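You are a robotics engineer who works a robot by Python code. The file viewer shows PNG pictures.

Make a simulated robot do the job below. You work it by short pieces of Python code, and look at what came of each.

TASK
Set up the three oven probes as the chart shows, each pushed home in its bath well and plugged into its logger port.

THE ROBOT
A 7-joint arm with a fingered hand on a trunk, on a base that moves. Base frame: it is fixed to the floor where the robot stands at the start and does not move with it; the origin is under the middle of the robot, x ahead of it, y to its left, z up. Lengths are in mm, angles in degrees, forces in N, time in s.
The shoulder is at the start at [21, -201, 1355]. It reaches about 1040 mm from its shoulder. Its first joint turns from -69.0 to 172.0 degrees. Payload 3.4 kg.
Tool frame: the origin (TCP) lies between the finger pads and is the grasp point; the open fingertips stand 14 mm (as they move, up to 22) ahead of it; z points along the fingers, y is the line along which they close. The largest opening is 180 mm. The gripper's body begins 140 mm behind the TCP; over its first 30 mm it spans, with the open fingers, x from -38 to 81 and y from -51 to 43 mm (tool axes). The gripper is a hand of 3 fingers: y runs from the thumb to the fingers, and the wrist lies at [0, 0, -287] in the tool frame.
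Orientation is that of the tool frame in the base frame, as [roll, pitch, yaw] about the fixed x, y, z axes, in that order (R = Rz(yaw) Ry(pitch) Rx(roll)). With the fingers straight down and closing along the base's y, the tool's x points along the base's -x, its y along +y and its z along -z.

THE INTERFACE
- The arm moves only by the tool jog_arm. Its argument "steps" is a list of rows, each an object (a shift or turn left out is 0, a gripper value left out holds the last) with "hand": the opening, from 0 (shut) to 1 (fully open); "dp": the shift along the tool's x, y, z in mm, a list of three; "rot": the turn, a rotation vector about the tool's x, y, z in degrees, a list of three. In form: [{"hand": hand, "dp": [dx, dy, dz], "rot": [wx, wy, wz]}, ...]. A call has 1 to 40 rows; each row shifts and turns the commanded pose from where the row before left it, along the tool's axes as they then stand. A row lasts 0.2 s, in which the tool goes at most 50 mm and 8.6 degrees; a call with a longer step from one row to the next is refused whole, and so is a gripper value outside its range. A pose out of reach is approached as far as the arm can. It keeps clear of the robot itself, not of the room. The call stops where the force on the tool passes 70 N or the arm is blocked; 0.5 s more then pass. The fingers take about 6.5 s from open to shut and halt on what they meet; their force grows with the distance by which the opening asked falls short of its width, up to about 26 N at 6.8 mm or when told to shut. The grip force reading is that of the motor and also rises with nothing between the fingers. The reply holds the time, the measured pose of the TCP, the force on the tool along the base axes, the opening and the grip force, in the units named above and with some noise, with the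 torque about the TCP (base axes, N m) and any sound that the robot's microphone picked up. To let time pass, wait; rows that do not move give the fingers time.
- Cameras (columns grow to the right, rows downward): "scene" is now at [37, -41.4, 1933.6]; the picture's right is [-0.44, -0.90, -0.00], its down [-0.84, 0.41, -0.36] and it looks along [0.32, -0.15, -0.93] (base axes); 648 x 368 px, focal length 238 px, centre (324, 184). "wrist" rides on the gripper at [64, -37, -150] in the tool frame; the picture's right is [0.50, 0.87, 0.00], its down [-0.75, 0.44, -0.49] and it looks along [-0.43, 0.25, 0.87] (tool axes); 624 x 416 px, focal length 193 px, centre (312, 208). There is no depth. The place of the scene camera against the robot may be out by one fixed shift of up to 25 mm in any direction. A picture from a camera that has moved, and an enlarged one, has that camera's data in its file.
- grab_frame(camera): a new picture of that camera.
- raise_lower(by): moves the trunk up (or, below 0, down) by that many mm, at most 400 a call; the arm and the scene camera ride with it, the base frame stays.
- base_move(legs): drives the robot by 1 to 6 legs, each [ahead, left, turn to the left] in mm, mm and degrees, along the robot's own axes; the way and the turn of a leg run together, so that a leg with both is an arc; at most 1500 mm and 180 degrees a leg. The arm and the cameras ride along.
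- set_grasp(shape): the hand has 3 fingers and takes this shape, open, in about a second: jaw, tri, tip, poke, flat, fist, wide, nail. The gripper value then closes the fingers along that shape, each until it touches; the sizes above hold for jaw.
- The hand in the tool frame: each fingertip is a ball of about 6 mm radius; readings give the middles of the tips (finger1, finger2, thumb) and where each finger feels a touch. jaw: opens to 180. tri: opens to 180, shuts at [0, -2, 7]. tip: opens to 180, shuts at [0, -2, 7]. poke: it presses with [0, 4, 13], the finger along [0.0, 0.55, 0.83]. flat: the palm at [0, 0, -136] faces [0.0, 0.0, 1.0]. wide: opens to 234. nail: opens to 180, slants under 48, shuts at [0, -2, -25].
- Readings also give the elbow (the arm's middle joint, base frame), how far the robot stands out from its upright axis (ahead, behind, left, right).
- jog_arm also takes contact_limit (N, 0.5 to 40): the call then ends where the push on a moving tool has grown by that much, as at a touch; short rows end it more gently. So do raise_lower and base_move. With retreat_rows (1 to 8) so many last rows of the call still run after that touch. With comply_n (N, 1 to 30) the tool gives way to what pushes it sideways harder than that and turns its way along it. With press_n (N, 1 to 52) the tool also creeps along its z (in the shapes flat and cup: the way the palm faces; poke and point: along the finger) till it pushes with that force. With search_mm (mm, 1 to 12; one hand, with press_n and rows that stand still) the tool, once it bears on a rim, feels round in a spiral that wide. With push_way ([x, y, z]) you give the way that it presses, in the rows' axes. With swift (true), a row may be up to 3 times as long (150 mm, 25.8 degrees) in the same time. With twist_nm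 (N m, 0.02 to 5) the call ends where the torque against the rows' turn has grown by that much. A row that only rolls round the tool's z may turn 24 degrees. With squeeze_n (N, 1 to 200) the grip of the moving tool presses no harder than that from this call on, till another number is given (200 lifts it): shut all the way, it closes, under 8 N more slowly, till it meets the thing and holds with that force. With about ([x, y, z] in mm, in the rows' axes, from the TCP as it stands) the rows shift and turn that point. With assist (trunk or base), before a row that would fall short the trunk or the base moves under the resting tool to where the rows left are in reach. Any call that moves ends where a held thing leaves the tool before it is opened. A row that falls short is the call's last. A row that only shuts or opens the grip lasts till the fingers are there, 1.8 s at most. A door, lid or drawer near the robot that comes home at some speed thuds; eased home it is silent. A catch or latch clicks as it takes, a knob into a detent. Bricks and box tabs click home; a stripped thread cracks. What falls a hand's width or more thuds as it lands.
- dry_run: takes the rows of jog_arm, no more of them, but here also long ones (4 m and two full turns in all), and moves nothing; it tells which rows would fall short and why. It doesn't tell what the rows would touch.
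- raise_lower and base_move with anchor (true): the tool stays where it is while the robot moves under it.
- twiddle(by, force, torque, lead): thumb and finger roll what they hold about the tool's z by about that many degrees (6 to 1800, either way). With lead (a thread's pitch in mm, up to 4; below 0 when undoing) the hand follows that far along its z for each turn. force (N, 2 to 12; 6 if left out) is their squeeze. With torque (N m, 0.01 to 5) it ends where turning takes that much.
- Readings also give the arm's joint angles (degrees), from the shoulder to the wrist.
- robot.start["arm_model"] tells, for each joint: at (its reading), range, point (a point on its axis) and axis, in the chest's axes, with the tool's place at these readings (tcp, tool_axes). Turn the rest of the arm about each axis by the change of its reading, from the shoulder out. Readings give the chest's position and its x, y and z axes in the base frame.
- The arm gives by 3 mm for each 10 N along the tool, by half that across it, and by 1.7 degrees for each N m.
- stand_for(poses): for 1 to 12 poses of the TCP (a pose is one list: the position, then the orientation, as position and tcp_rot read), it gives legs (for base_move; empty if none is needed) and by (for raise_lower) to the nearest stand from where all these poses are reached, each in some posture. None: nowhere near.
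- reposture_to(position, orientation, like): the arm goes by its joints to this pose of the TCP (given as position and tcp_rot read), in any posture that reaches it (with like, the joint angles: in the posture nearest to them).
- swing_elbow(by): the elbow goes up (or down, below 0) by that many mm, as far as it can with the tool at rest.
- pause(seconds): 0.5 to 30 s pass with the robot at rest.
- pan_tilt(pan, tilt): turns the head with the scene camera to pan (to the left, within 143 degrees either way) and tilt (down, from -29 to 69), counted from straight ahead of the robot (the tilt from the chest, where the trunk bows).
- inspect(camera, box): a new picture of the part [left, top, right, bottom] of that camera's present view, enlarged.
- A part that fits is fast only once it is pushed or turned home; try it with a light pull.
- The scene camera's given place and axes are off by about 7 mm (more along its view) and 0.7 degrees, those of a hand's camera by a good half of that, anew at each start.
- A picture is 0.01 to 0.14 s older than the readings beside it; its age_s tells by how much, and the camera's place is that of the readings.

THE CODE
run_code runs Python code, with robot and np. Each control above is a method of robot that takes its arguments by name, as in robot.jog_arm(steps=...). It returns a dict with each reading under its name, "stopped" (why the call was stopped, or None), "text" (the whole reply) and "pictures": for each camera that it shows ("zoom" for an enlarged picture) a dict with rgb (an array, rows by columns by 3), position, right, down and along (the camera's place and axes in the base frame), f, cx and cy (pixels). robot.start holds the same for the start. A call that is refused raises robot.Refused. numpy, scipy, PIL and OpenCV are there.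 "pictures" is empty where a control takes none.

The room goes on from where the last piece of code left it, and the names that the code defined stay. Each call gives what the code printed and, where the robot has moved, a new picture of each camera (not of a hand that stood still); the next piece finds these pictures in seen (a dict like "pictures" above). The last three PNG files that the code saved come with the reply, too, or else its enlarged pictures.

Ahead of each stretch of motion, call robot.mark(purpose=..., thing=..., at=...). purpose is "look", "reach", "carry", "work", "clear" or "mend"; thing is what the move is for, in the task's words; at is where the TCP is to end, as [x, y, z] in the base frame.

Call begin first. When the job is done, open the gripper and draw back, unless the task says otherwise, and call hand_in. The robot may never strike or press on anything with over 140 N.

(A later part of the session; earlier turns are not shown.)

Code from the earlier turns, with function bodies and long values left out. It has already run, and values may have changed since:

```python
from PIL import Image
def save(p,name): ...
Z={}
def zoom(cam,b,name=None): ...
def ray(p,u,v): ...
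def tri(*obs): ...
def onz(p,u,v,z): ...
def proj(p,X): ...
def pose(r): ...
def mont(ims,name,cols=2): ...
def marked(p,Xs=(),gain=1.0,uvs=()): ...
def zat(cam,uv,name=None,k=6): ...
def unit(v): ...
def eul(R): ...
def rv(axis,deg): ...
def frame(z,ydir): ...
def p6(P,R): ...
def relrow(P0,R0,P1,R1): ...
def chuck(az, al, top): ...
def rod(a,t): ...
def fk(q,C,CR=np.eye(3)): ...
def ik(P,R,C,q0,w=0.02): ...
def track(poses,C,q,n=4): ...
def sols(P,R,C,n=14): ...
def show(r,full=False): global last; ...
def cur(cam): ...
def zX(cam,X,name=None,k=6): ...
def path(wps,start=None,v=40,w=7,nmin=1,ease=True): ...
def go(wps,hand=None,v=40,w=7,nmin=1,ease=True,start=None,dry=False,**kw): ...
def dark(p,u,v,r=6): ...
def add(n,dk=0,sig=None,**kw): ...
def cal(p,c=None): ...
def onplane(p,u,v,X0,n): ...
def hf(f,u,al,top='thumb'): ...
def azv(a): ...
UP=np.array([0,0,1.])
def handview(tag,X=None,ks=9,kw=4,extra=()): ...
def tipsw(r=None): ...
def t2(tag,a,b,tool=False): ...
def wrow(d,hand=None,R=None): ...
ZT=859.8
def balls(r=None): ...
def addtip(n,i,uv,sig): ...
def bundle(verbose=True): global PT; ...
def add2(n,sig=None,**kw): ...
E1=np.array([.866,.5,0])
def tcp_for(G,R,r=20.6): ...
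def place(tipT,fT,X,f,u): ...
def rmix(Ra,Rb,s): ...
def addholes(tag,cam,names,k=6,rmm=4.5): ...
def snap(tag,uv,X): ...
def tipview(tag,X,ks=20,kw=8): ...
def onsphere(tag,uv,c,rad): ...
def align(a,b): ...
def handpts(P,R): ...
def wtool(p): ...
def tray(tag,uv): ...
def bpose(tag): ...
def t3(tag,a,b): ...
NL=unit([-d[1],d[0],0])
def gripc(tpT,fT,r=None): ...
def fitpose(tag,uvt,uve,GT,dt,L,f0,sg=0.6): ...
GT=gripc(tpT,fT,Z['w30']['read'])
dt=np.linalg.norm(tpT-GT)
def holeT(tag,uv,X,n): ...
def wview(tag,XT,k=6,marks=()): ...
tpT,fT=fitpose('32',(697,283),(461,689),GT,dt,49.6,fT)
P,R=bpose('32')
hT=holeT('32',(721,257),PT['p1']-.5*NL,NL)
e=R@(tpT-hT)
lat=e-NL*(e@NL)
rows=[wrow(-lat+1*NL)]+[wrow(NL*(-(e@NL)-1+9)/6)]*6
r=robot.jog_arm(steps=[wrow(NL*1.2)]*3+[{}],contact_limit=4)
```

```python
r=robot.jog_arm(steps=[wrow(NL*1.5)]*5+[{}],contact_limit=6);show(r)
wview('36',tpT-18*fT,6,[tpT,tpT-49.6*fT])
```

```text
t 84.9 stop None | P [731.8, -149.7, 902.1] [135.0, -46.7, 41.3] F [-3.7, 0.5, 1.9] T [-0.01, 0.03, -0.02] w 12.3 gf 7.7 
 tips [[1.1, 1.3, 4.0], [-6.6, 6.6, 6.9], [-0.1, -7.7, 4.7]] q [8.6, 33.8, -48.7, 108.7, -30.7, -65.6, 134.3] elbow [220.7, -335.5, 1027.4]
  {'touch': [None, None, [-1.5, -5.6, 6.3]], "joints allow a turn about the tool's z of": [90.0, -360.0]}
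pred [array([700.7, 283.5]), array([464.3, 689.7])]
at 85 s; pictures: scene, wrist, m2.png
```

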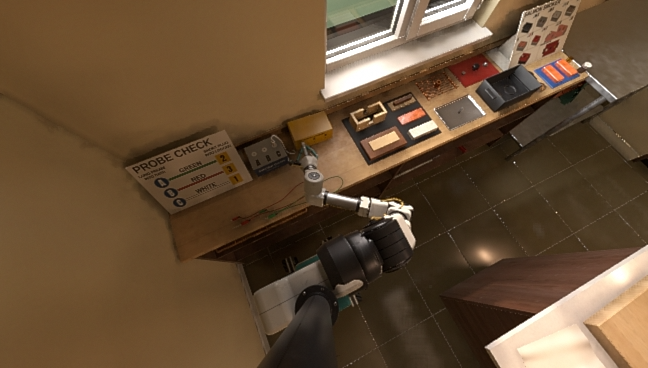

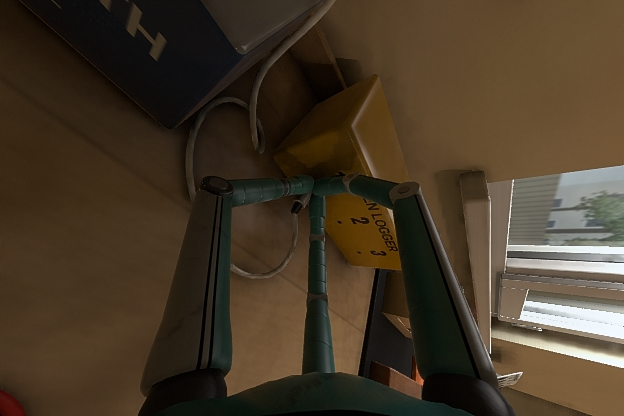

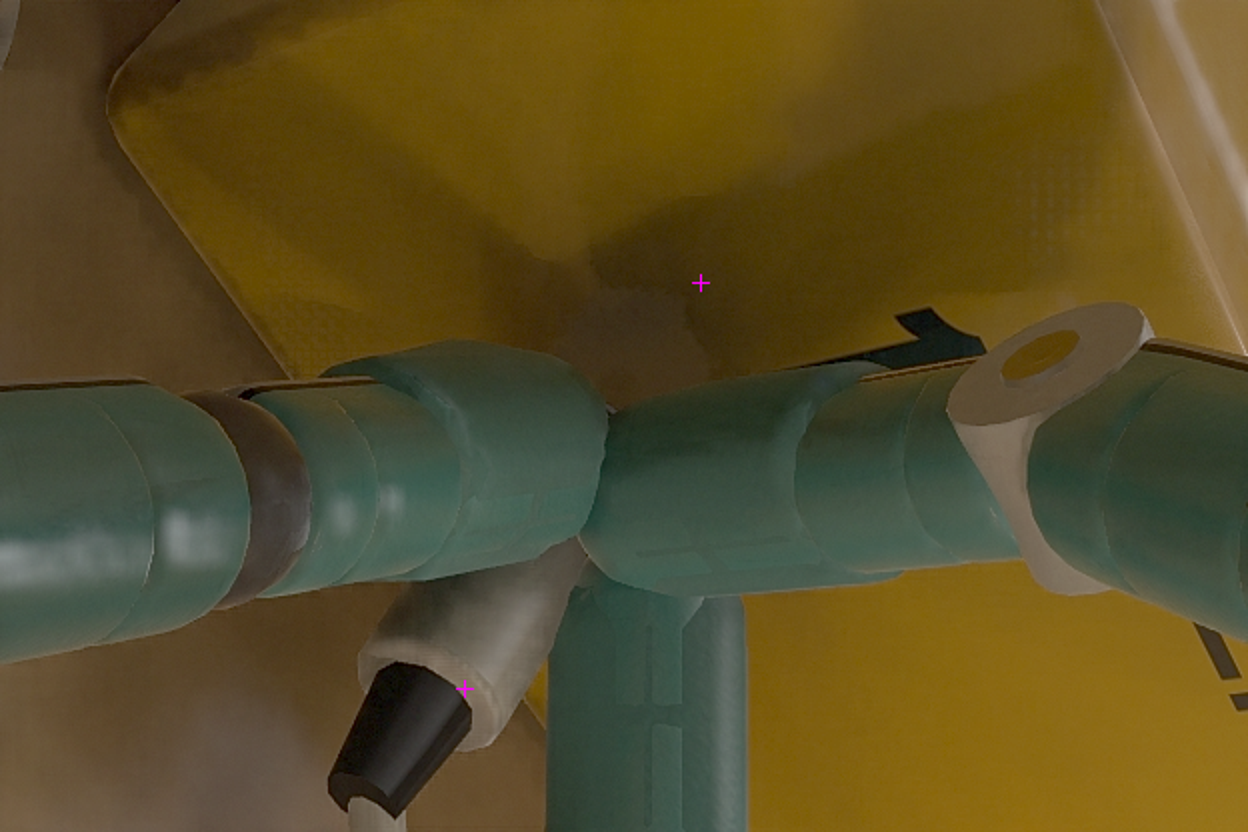

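```python
def online(tag,uv,X,n):
    P,R=bpose(tag);o,d=tray(tag,uv);o=P+R@o;d=R@d
    t=np.linalg.lstsq(np.column_stack([n,-d]),o-X,rcond=None)[0];return t[0],o+d*t[1]-(X+n*t[0])
H1=np.array([748.6,-153.5,890.0])
t,off=online('36',(363,795),H1,NL);print('depth',t+49.6,off)
for tg,uv in [('33',(438,720)),('35',(436,724))]: print(online(tg,uv,H1,NL))
P,R=bpose('36');cT=np.array([0,0,7.])-1.0*E1
Pn=H1+NL*(t+36-16.5)-R@cT;d=Pn-P;print(Pn,d)
robot.mark(purpose='work',thing='white plug into port 1',at=[float(x) for x in Pn+5*NL])
rows=[wrow(-1*NL,0.125),wrow((d+NL)/2),wrow((d+NL)/2),{}]
r=robot.jog_arm(steps=rows);show(r)
wview('37',tpT-18*fT,6,[cT])
```

```text
depth 8.223342086221365 [ 0.1  1.2 -0.8]
(np.float64(-44.48450079372997), array([ 0. ,  0.5, -0.4]))
(np.float64(-40.74354596514617), array([ 0.1,  0.9, -0.6]))
[ 721.3 -150.3  894.3] [-10.   -0.6  -7.7]
t 85.9 stop None | P [723.8, -151.5, 893.7] [135.2, -46.8, 41.3] F [-0.5, 0.3, 0.6] T [0.0, -0.02, 0.02] w 23.9 gf 0.0 
 tips [[15.4, 8.2, 6.9], [-16.3, 9.2, 7.1], [0.5, -18.3, 6.5]] q [7.0, 34.1, -48.6, 108.8, -32.2, -65.0, 135.4] elbow [212.8, -338.4, 1025.8]
  {"joints allow a turn about the tool's z of": [90.0, -360.0]}
pred [array([611.4, 499.4])]
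at 86 s; pictures: scene, wrist, m2.png
```

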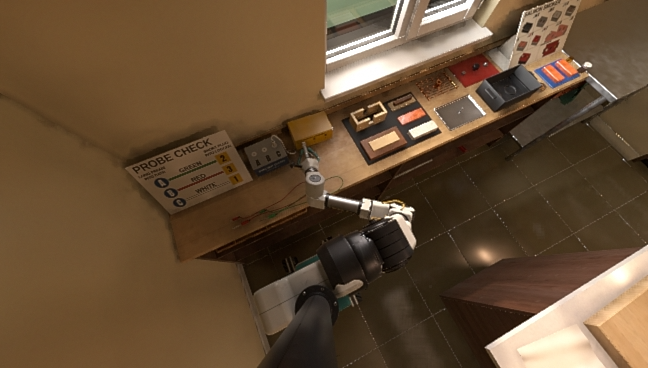

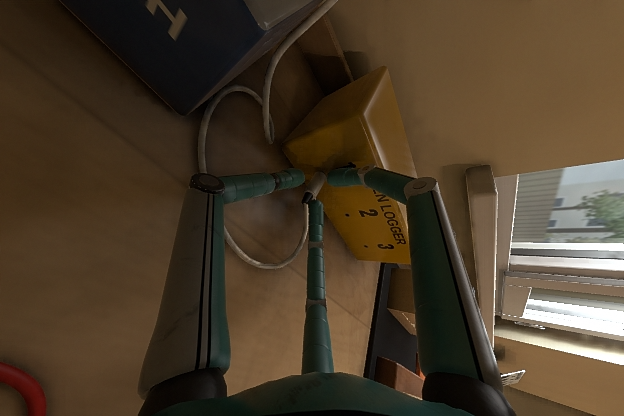

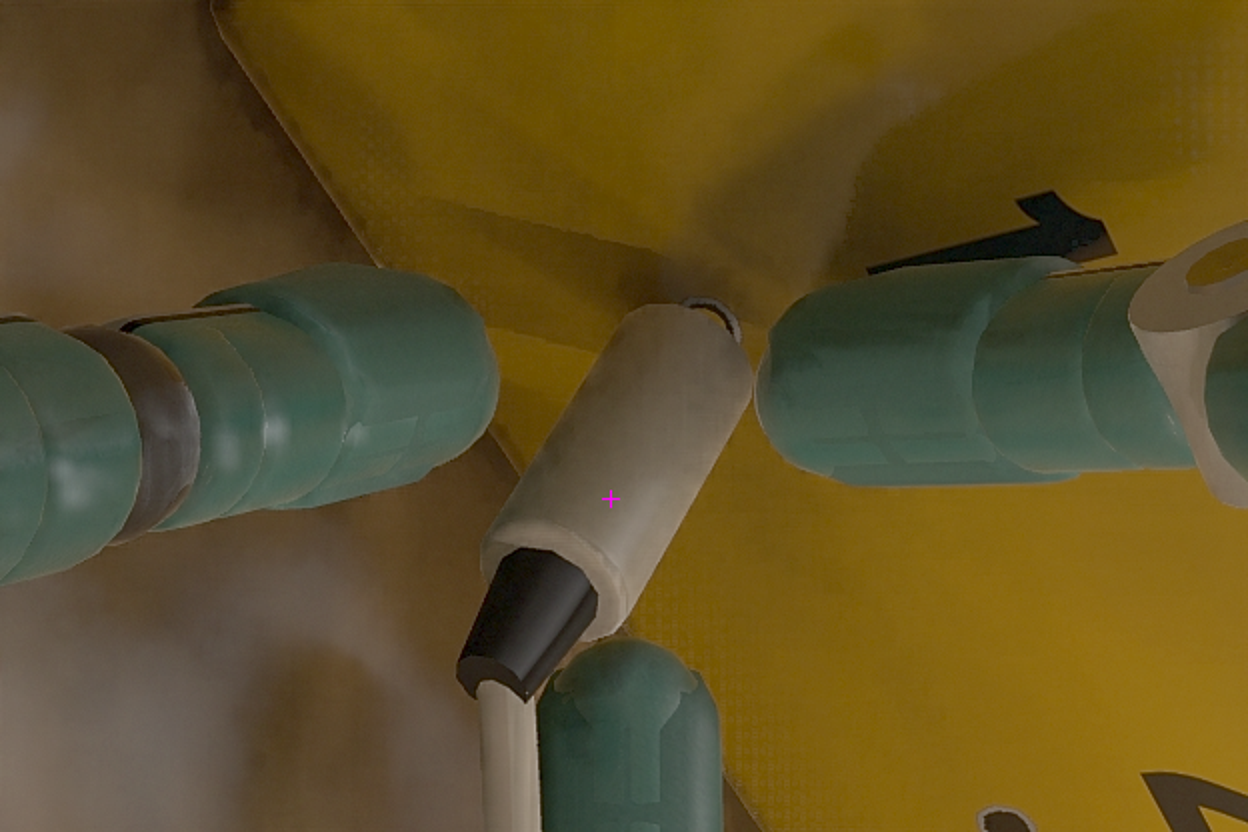

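```python
r=robot.jog_arm(steps=[wrow(-2.5*NL+[0,.5,0]),dict(hand=0),{}],squeeze_n=20);show(r)
r=robot.jog_arm(steps=[wrow(NL*2)]*6+[{}],contact_limit=13);show(r)
wview('38',tpT-18*fT,6,[cT])
```

```text
t 87.8 stop None | P [721.1, -149.4, 894.2] [134.9, -46.9, 41.4] F [0.8, -0.3, 3.0] T [-0.02, -0.11, 0.03] w 10.1 gf 20.4 
 tips [[8.9, 5.1, 7.0], [-7.8, 7.0, 6.2], [0.2, -9.3, 5.7]] q [6.8, 34.1, -48.6, 108.9, -32.7, -64.9, 135.6] elbow [209.0, -335.6, 1027.1]
  {'mean force': [1.97, 0.41, 2.32], 'touch': [[6.9, 3.6, 11.2], [-6.3, 4.6, 5.9], [-0.1, -5.8, 4.7]], "joints allow a turn about the tool's z of": [90.0, -360.0]}
t 89.5 stop None | P [726.0, -149.2, 894.8] [135.1, -46.9, 41.3] F [-8.8, -0.4, 2.4] T [-0.03, -0.12, -0.05] w 11.1 gf 19.6 
 tips [[6.8, 5.4, 6.6], [-8.5, 5.2, 6.6], [0.2, -9.3, 5.7]] q [7.6, 33.5, -48.4, 108.0, -31.9, -64.6, 135.0] elbow [212.2, -334.4, 1024.5]
  {'touch': [[5.4, 4.3, 11.8], [-6.6, 2.8, 5.3], [-1.7, -6.0, 6.5]], "joints allow a turn about the tool's z of": [90.0, -360.0], 'heard': 'snap'}
pred [array([611.4, 499.4])]
at 89 s; pictures: scene, wrist, m2.png
```

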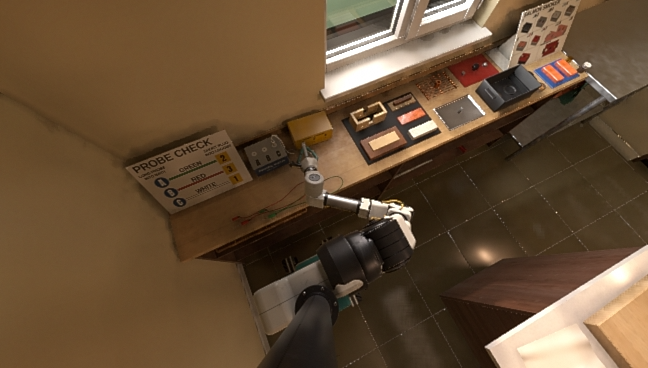

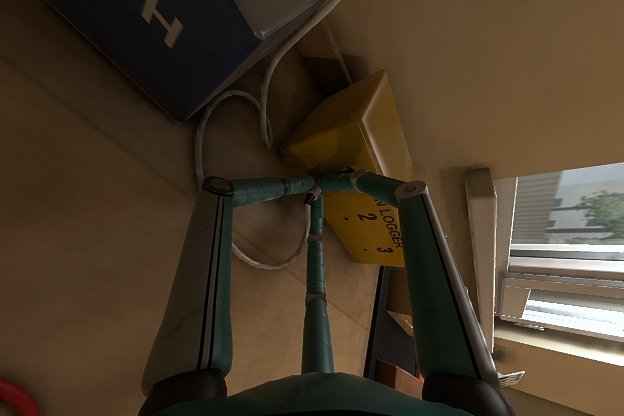

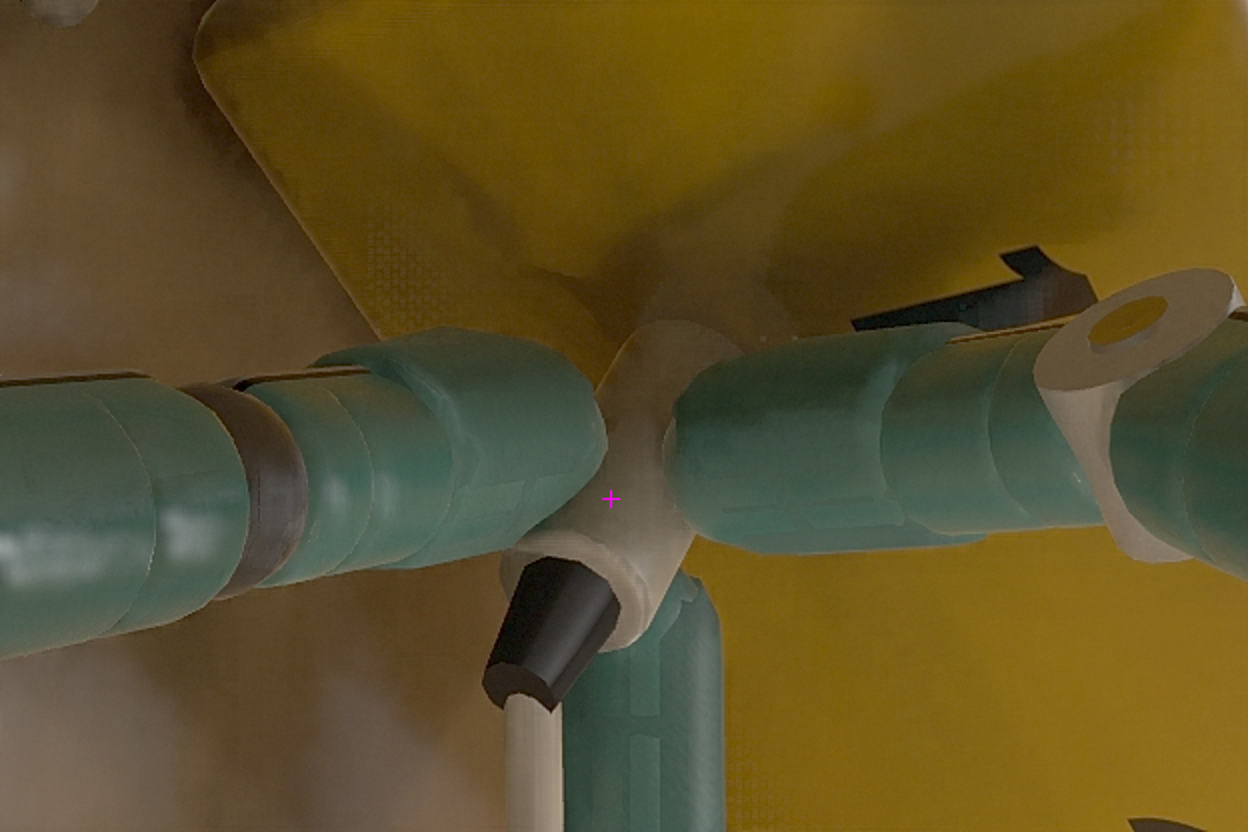

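```python
robot.mark(purpose='work',thing='white plug, light pull',at=[724,-149,894])
r=robot.jog_arm(steps=[wrow(-NL*3)]*3+[{},{}]);show(r)
wview('39',tpT-18*fT,6,[cT])
p=zX('scene',[505,130,866],'s39',12);im=marked(cal(p),[PT['gt'],PT['ge'],PT['gpt']],gain=1.7);im.resize((1296,736),Image.BICUBIC).save('m1.png')
```

```text
t 90.5 stop None | P [725.4, -150.2, 896.1] [134.8, -47.0, 41.6] F [6.1, -1.0, 3.1] T [-0.02, -0.2, 0.0] w 10.5 gf 19.1 
 tips [[8.1, 5.3, 7.0], [-8.4, 5.9, 6.2], [0.2, -9.3, 5.7]] q [7.3, 34.1, -48.8, 108.4, -32.6, -64.7, 135.9] elbow [214.7, -335.3, 1026.0]
  {'mean force': [5.78, -0.28, 3.35], 'touch': [[7.0, 4.4, 10.9], [-6.0, 3.1, 5.7], [-1.3, -5.2, 6.4]], "joints allow a turn about the tool's z of": [90.0, -360.0]}
pred [array([611.4, 499.4])]
at 91 s; pictures: scene, wrist, m2.png, m1.png
```

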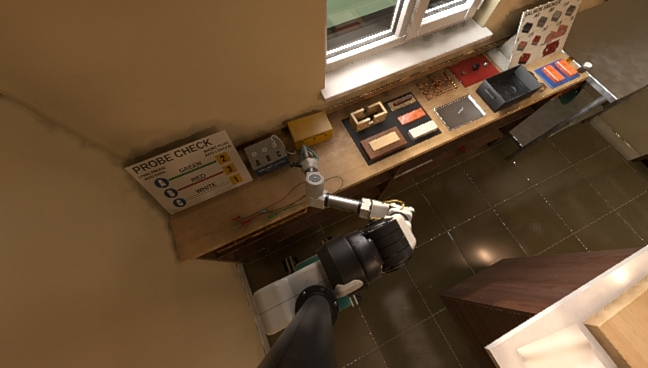

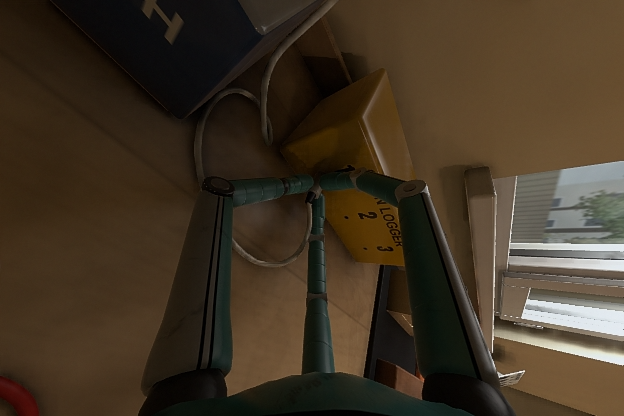

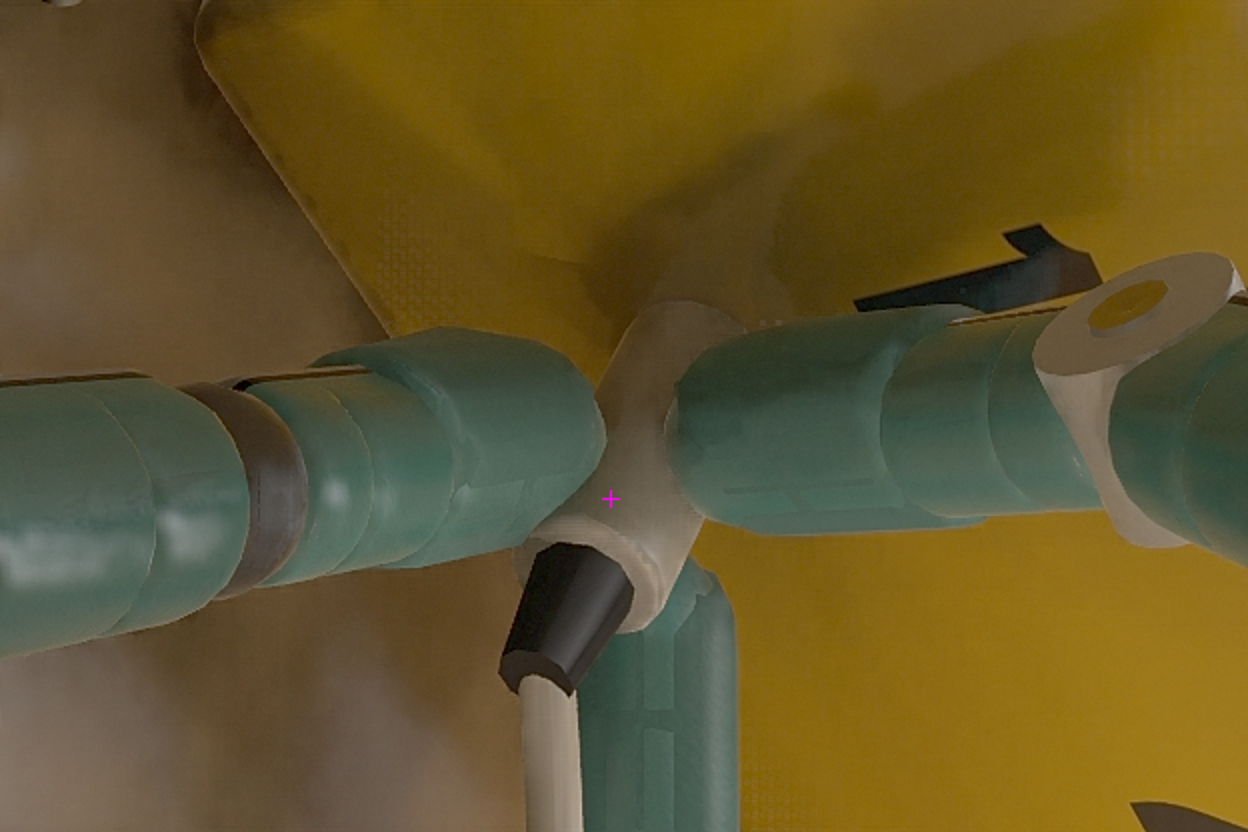

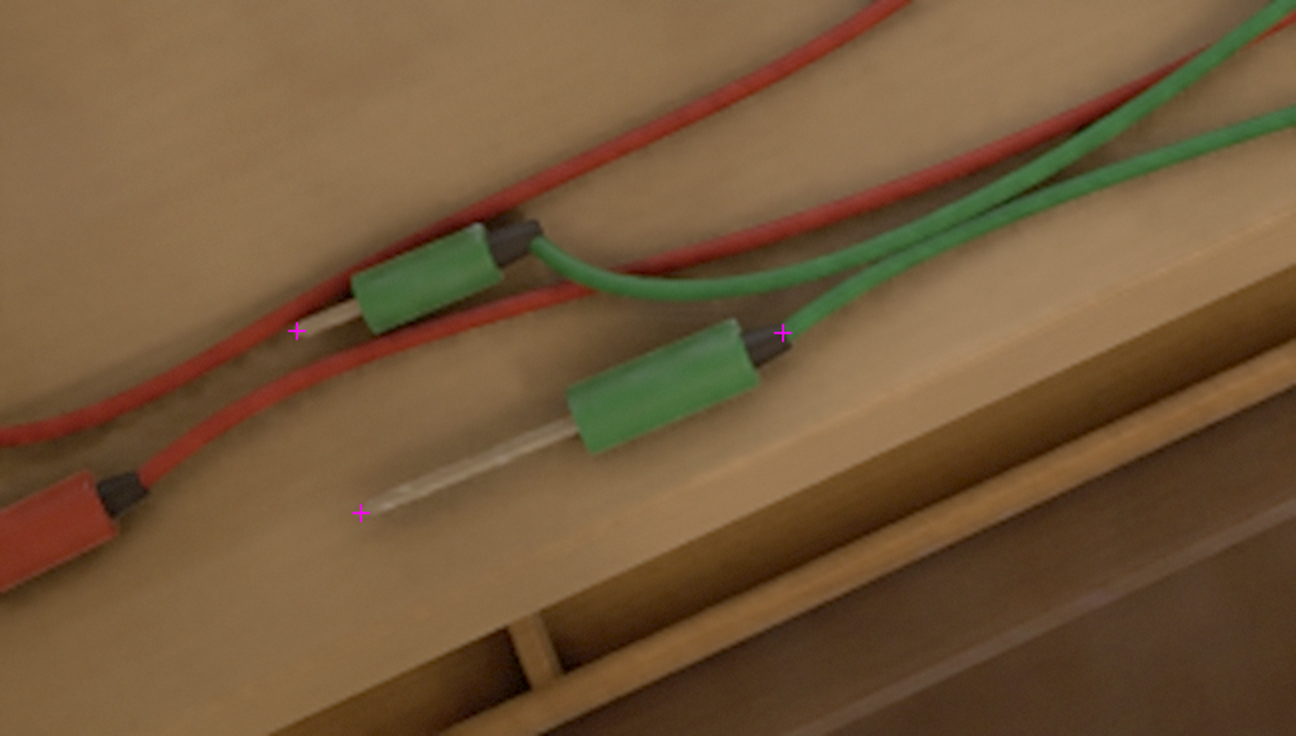

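```python
s=cal(Z['s39'])
def S(u,v,z,s_=None): return onz(s_ or s,u/2,v/2,z)
tp,ex=S(362,517,867),S(787,336,867);fw=unit(tp-ex);print(tp,ex,S(580,425,867),np.degrees(np.arctan2(fw[1],fw[0])))
print('green',np.array([S(u,v,z) for u,v,z in [(540,245,866),(570,268,866),(610,283,865),(680,291,863),(780,279,862),(870,252,862)]])[:,:2].round(0).tolist())
print('red near',np.array([S(u,v,862) for u,v in [(230,418),(320,370),(420,335),(520,305),(680,260),(800,222)]])[:,:2].round(0).tolist())
print('red far',np.array([S(u,v,862) for u,v in [(150,392),(250,340),(340,285),(440,232),(560,176)]])[:,:2].round(0).tolist())
print('edge',S(430,615,ZT),S(870,403,ZT),'gplug',S(297,331,866),S(540,231,866))
```

```text
[485.9 185.8 867. ] [483.5 100.  867. ] [484.5 142.1 867. ] 88.37268141548492
green [[521.0, 137.0], [515.0, 133.0], [509.0, 127.0], [502.0, 116.0], [496.0, 97.0], [493.0, 80.0]]
red near [[517.0, 203.0], [518.0, 184.0], [516.0, 164.0], [513.0, 145.0], [508.0, 114.0], [505.0, 90.0]]
red far [[528.0, 215.0], [529.0, 194.0], [532.0, 175.0], [534.0, 154.0], [534.0, 129.0]]
edge [464.8 181.8 859.8] [466.5  91.1 859.8] gplug [525.7 184.7 866. ] [523.9 135.5 866. ]
at 91 s; pictures: none, as the robot has not moved
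```

```python
AL=37;Rw=hf(fw,UP,AL,'f1');F0=S(580,425,867)+[.5,0,0];Gw=F0-0*fw;Gw[2]=ZT+7.4;Pg=tcp_for(Gw,Rw,19.3)
P,R=pose(last)
def wp_(P,R): return [(P-28*NL+[0,0,24],R),([620,-95,960],rmix(R,Rw,.3)),([520,70,945],rmix(R,Rw,.8)),(Pg+[0,0,18],Rw)]
go(wp_(P,R),dry=True,v=34,w=7)
robot.mark(purpose='clear',thing='white plug',at=[float(x) for x in P-28*NL+[0,0,24]])
show(robot.jog_arm(steps=[wrow(3.5*NL+[0,0,1.5],0.14),dict(hand=0.14)]))
P,R=pose(last)
robot.mark(purpose='reach',thing='green probe',at=[float(x) for x in Pg-13*fw])
r=go(wp_(P,R),v=34,w=7)
handview('40',X=Gw+[0,0,10],extra=[tp,ex])
p=zX('scene',[735,-100,900],'s40b',7);marked(cal(p),[H1,H1-36*NL,PT['C'],PT['C']+[0,0,43]],gain=1.5).save('m3.png')
```

```text
18 every row is in reach
fingertips at the last pose, as now bent (base frame): [[483.0, 153.0, 899.0], [492.0, 145.0, 888.0], [475.0, 144.0, 888.0]]
t 91.5 stop None | P [724.9, -151.6, 896.0] [135.3, -46.7, 41.3] F [0.3, -0.2, 0.7] T [0.01, 0.0, 0.0] w 23.9 gf 0.0 
 tips [[13.8, 8.1, 6.9], [-14.0, 8.8, 6.6], [0.1, -16.3, 6.2]] q [7.5, 34.1, -48.8, 108.6, -31.8, -65.0, 135.3] elbow [214.7, -335.2, 1030.0]
  {"joints allow a turn about the tool's z of": [90.0, -360.0]}
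t 95.6 stop None | P [486.6, 143.6, 896.0] [146.1, -43.6, 132.2] F [0.6, -0.5, 0.0] T [-0.01, -0.01, -0.01] w 26.6 gf 0.2 
 tips [[16.2, 9.2, 7.5], [-16.0, 8.8, 7.5], [0.3, -18.7, 7.4]] q [54.0, 49.3, -102.8, 127.1, 47.5, -22.2, 56.8] elbow [367.0, -412.0, 1185.7]
  {"joints allow a turn about the tool's z of": [170.0, -350.0]}
at 96 s; pictures: scene, wrist, m1.png, m2.png, m3.png
```

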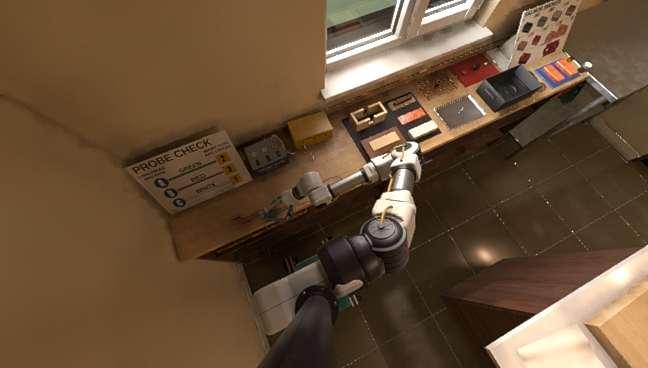

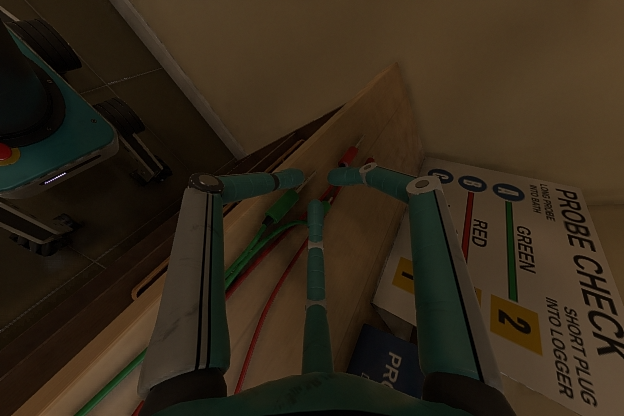

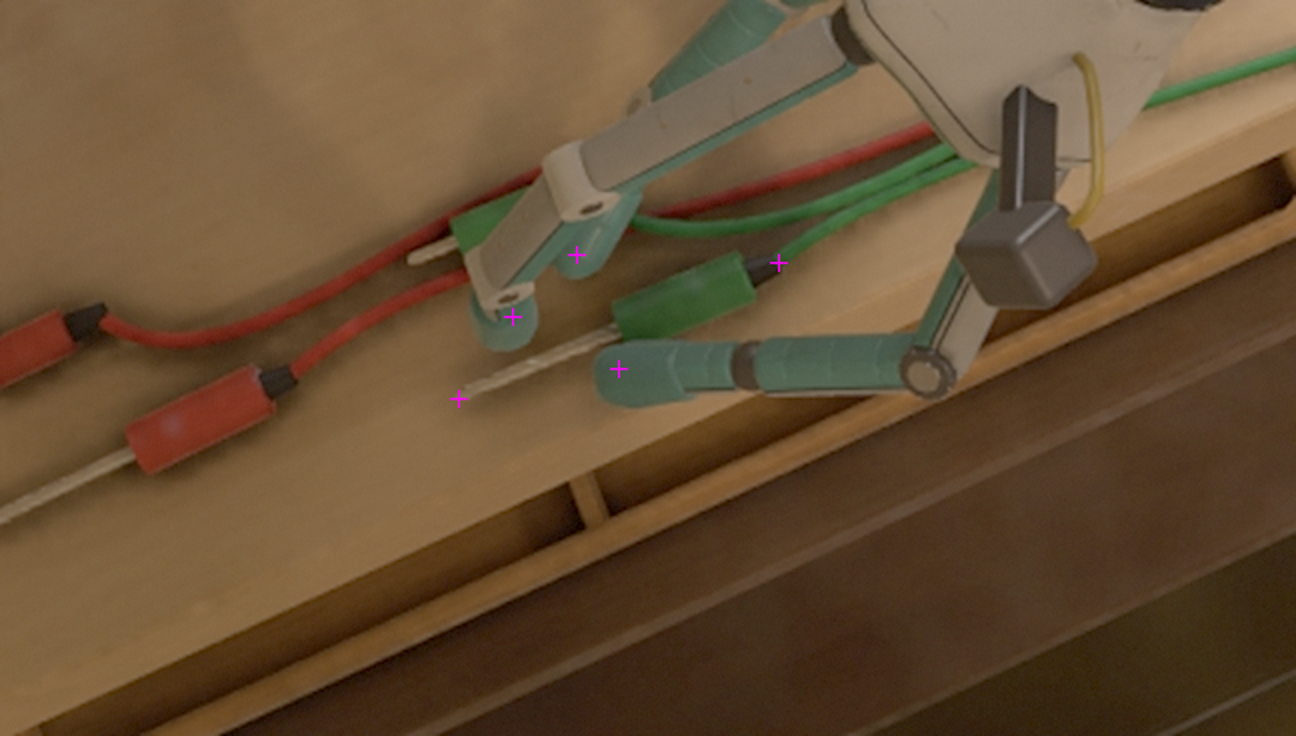

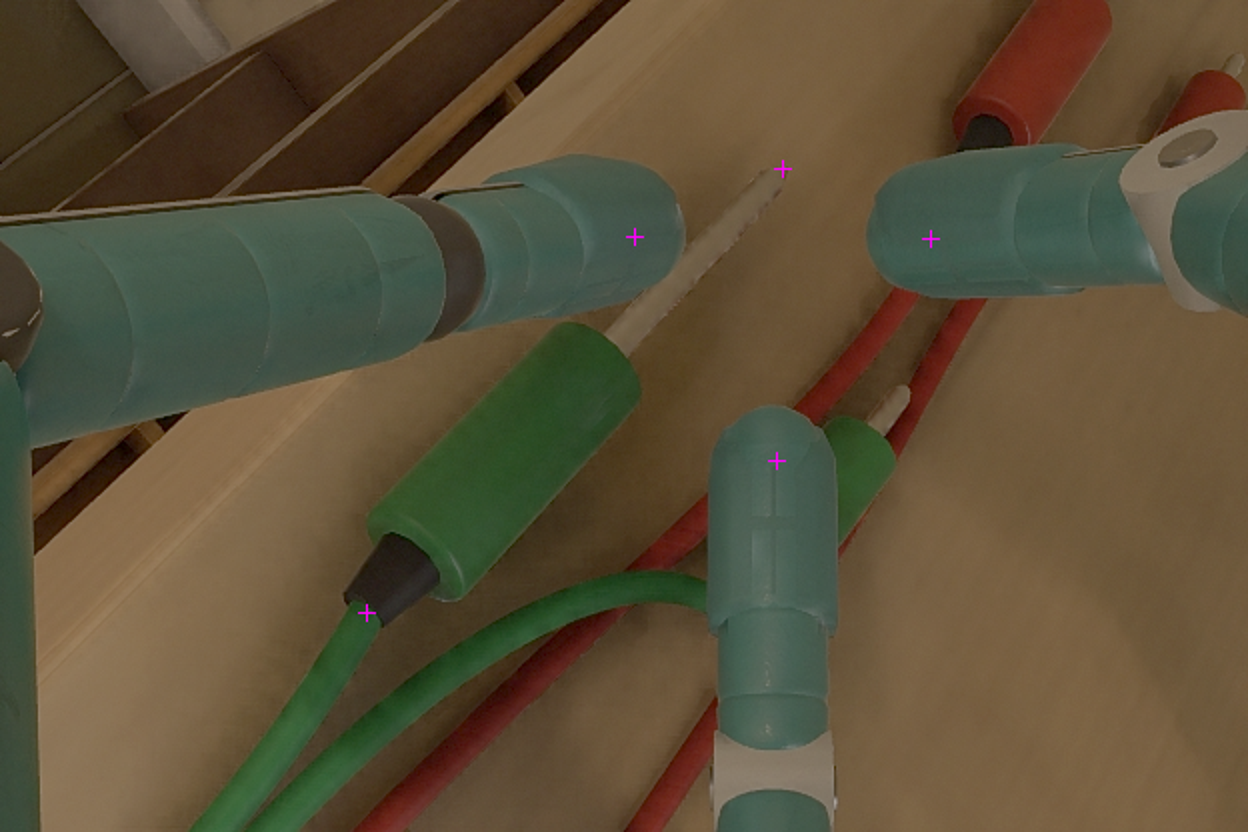

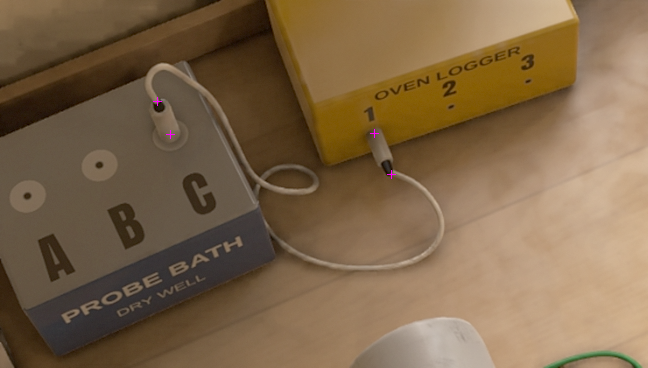

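```python
P,R=bpose('40')
Pg=tcp_for(Gw-[.5,0,0],Rw,18)
rows=path([(Pg+[0,0,6],Rw),(Pg+[0,0,.5]-2*fw,Rw),(Pg-14*fw,Rw),(Pg-15*fw+[0,0,-3.5],Rw)],start=(P,R),v=4.5,ease=False);rows[0]['hand']=0.122
r=robot.jog_arm(steps=rows,contact_limit=9);show(r);print(tipsw())
handview('41',X=Gw-12*fw,extra=[tp,ex])
```

```text
t 97.8 stop None | P [484.3, 127.0, 877.4] [146.0, -43.8, 133.0] F [-1.2, 0.6, 6.3] T [0.02, -0.01, 0.03] w 21.6 gf 0.1 
 tips [[13.3, 8.8, 7.0], [-13.6, 9.7, 6.4], [0.3, -16.4, 7.1]] q [55.4, 50.7, -105.9, 125.5, 51.4, -18.5, 51.8] elbow [363.1, -419.3, 1195.2]
  {'touch': [None, None, [-5.0, -18.2, 14.2]], "joints allow a turn about the tool's z of": [140.0, -350.0]}
[array([485.5, 142.1, 886. ]), array([499.5, 127.7, 868.1]), array([470. , 128.2, 866.7])]
at 98 s; pictures: scene, wrist, m1.png, m2.png
```

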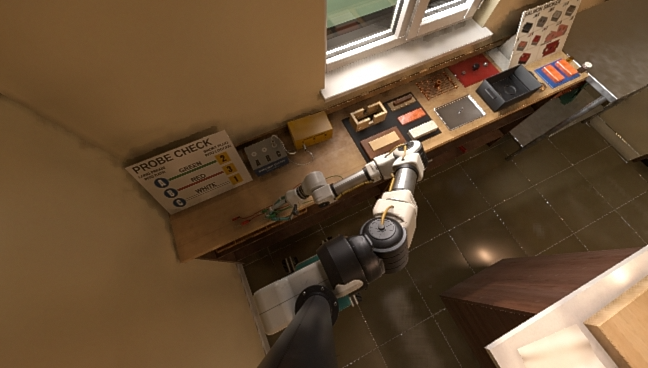

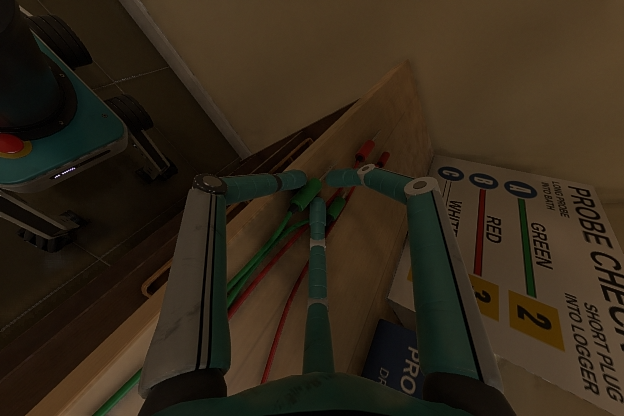

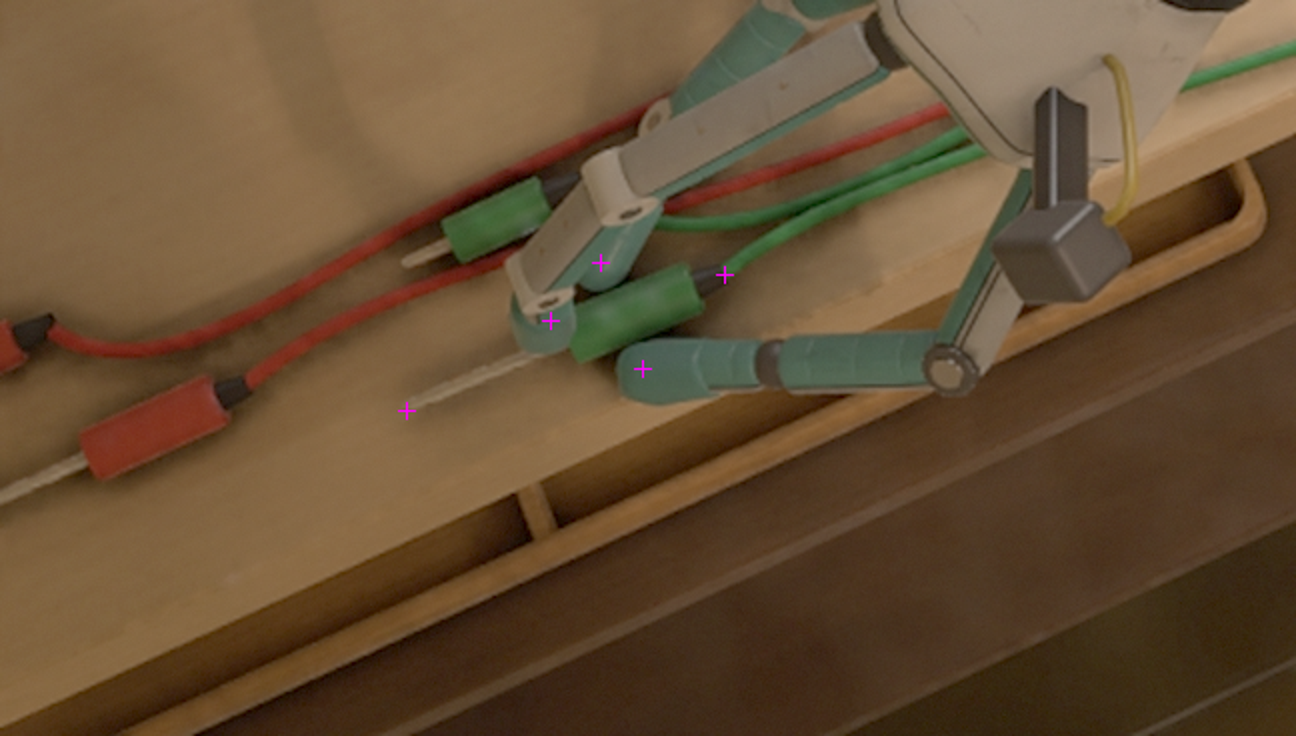

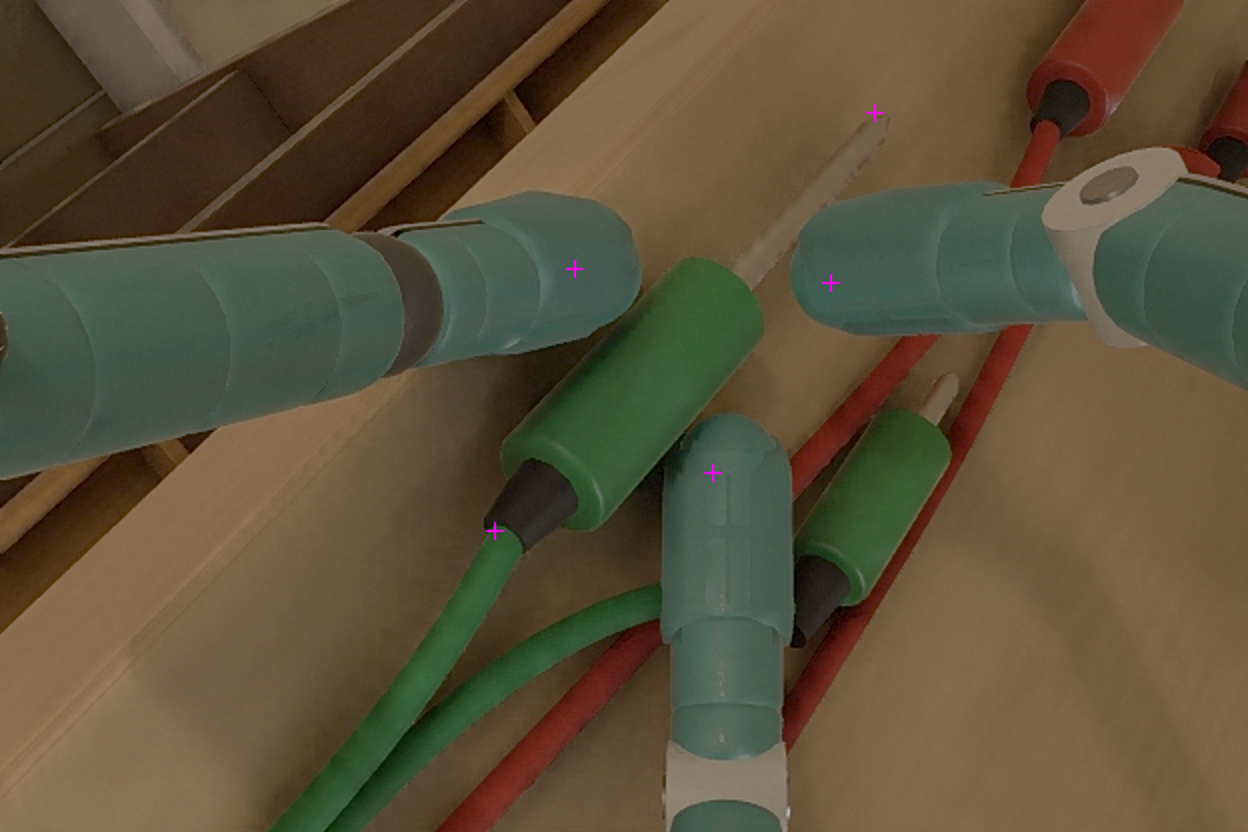

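```python
r=robot.jog_arm(steps=[wrow([0,0,-1.5]),wrow([0,0,-1.2],0.1),wrow([0,0,-.5],0.08),dict(hand=0.05),{}],squeeze_n=3.5);show(r);print(tipsw())
if r['grip_force']>2 and max(t[2] for t in tipsw()[1:])<870.5:
    P,R=pose(last)
    robot.mark(purpose='carry',thing='green probe',at=[770,88,1015])
    r=go([(P+[0,0,14],R),(P+[8,0,34],R)],v=8);print(tipsw())
handview('42',kw=4,ks=11)
```

```text
t 99.1 stop None | P [482.4, 126.1, 875.7] [146.1, -43.8, 132.7] F [-3.1, -1.3, 7.7] T [0.02, 0.05, 0.03] w 13.4 gf 3.6 
 tips [[7.6, 4.1, 6.3], [-10.0, 9.0, 7.3], [0.3, -12.4, 7.2]] q [55.2, 50.6, -106.0, 125.3, 51.4, -18.4, 51.7] elbow [366.0, -418.2, 1194.0]
  {'mean force': [-2.32, -0.81, 7.61], 'touch': [[4.0, 2.1, 9.3], [-8.0, 5.3, 7.0], [-3.7, -11.2, 10.9]], "joints allow a turn about the tool's z of": [140.0, -350.0]}
[array([482.4, 136.3, 878.8]), array([495.3, 129.2, 868. ]), array([471.6, 128.6, 866.6])]
t 100.8 stop None | P [492.7, 126.5, 907.0] [146.5, -43.8, 132.5] F [-0.5, -0.7, -0.3] T [0.0, -0.01, -0.02] w 13.0 gf 2.5 
 tips [[7.6, 4.1, 6.3], [-10.0, 7.7, 6.7], [0.3, -12.4, 7.2]] q [58.8, 51.7, -105.4, 128.5, 54.3, -20.7, 52.5] elbow [371.7, -424.0, 1212.4]
  {'touch': [[2.9, 1.2, 9.4], [-7.8, 4.0, 7.7], [-1.8, -7.4, 6.7]], "joints allow a turn about the tool's z of": [140.0, -350.0]}
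[array([492.7, 136.7, 910.1]), array([504.4, 128.7, 899.1]), array([481.9, 128.9, 897.9])]
at 101 s; pictures: scene, wrist, m1.png, m2.png
```

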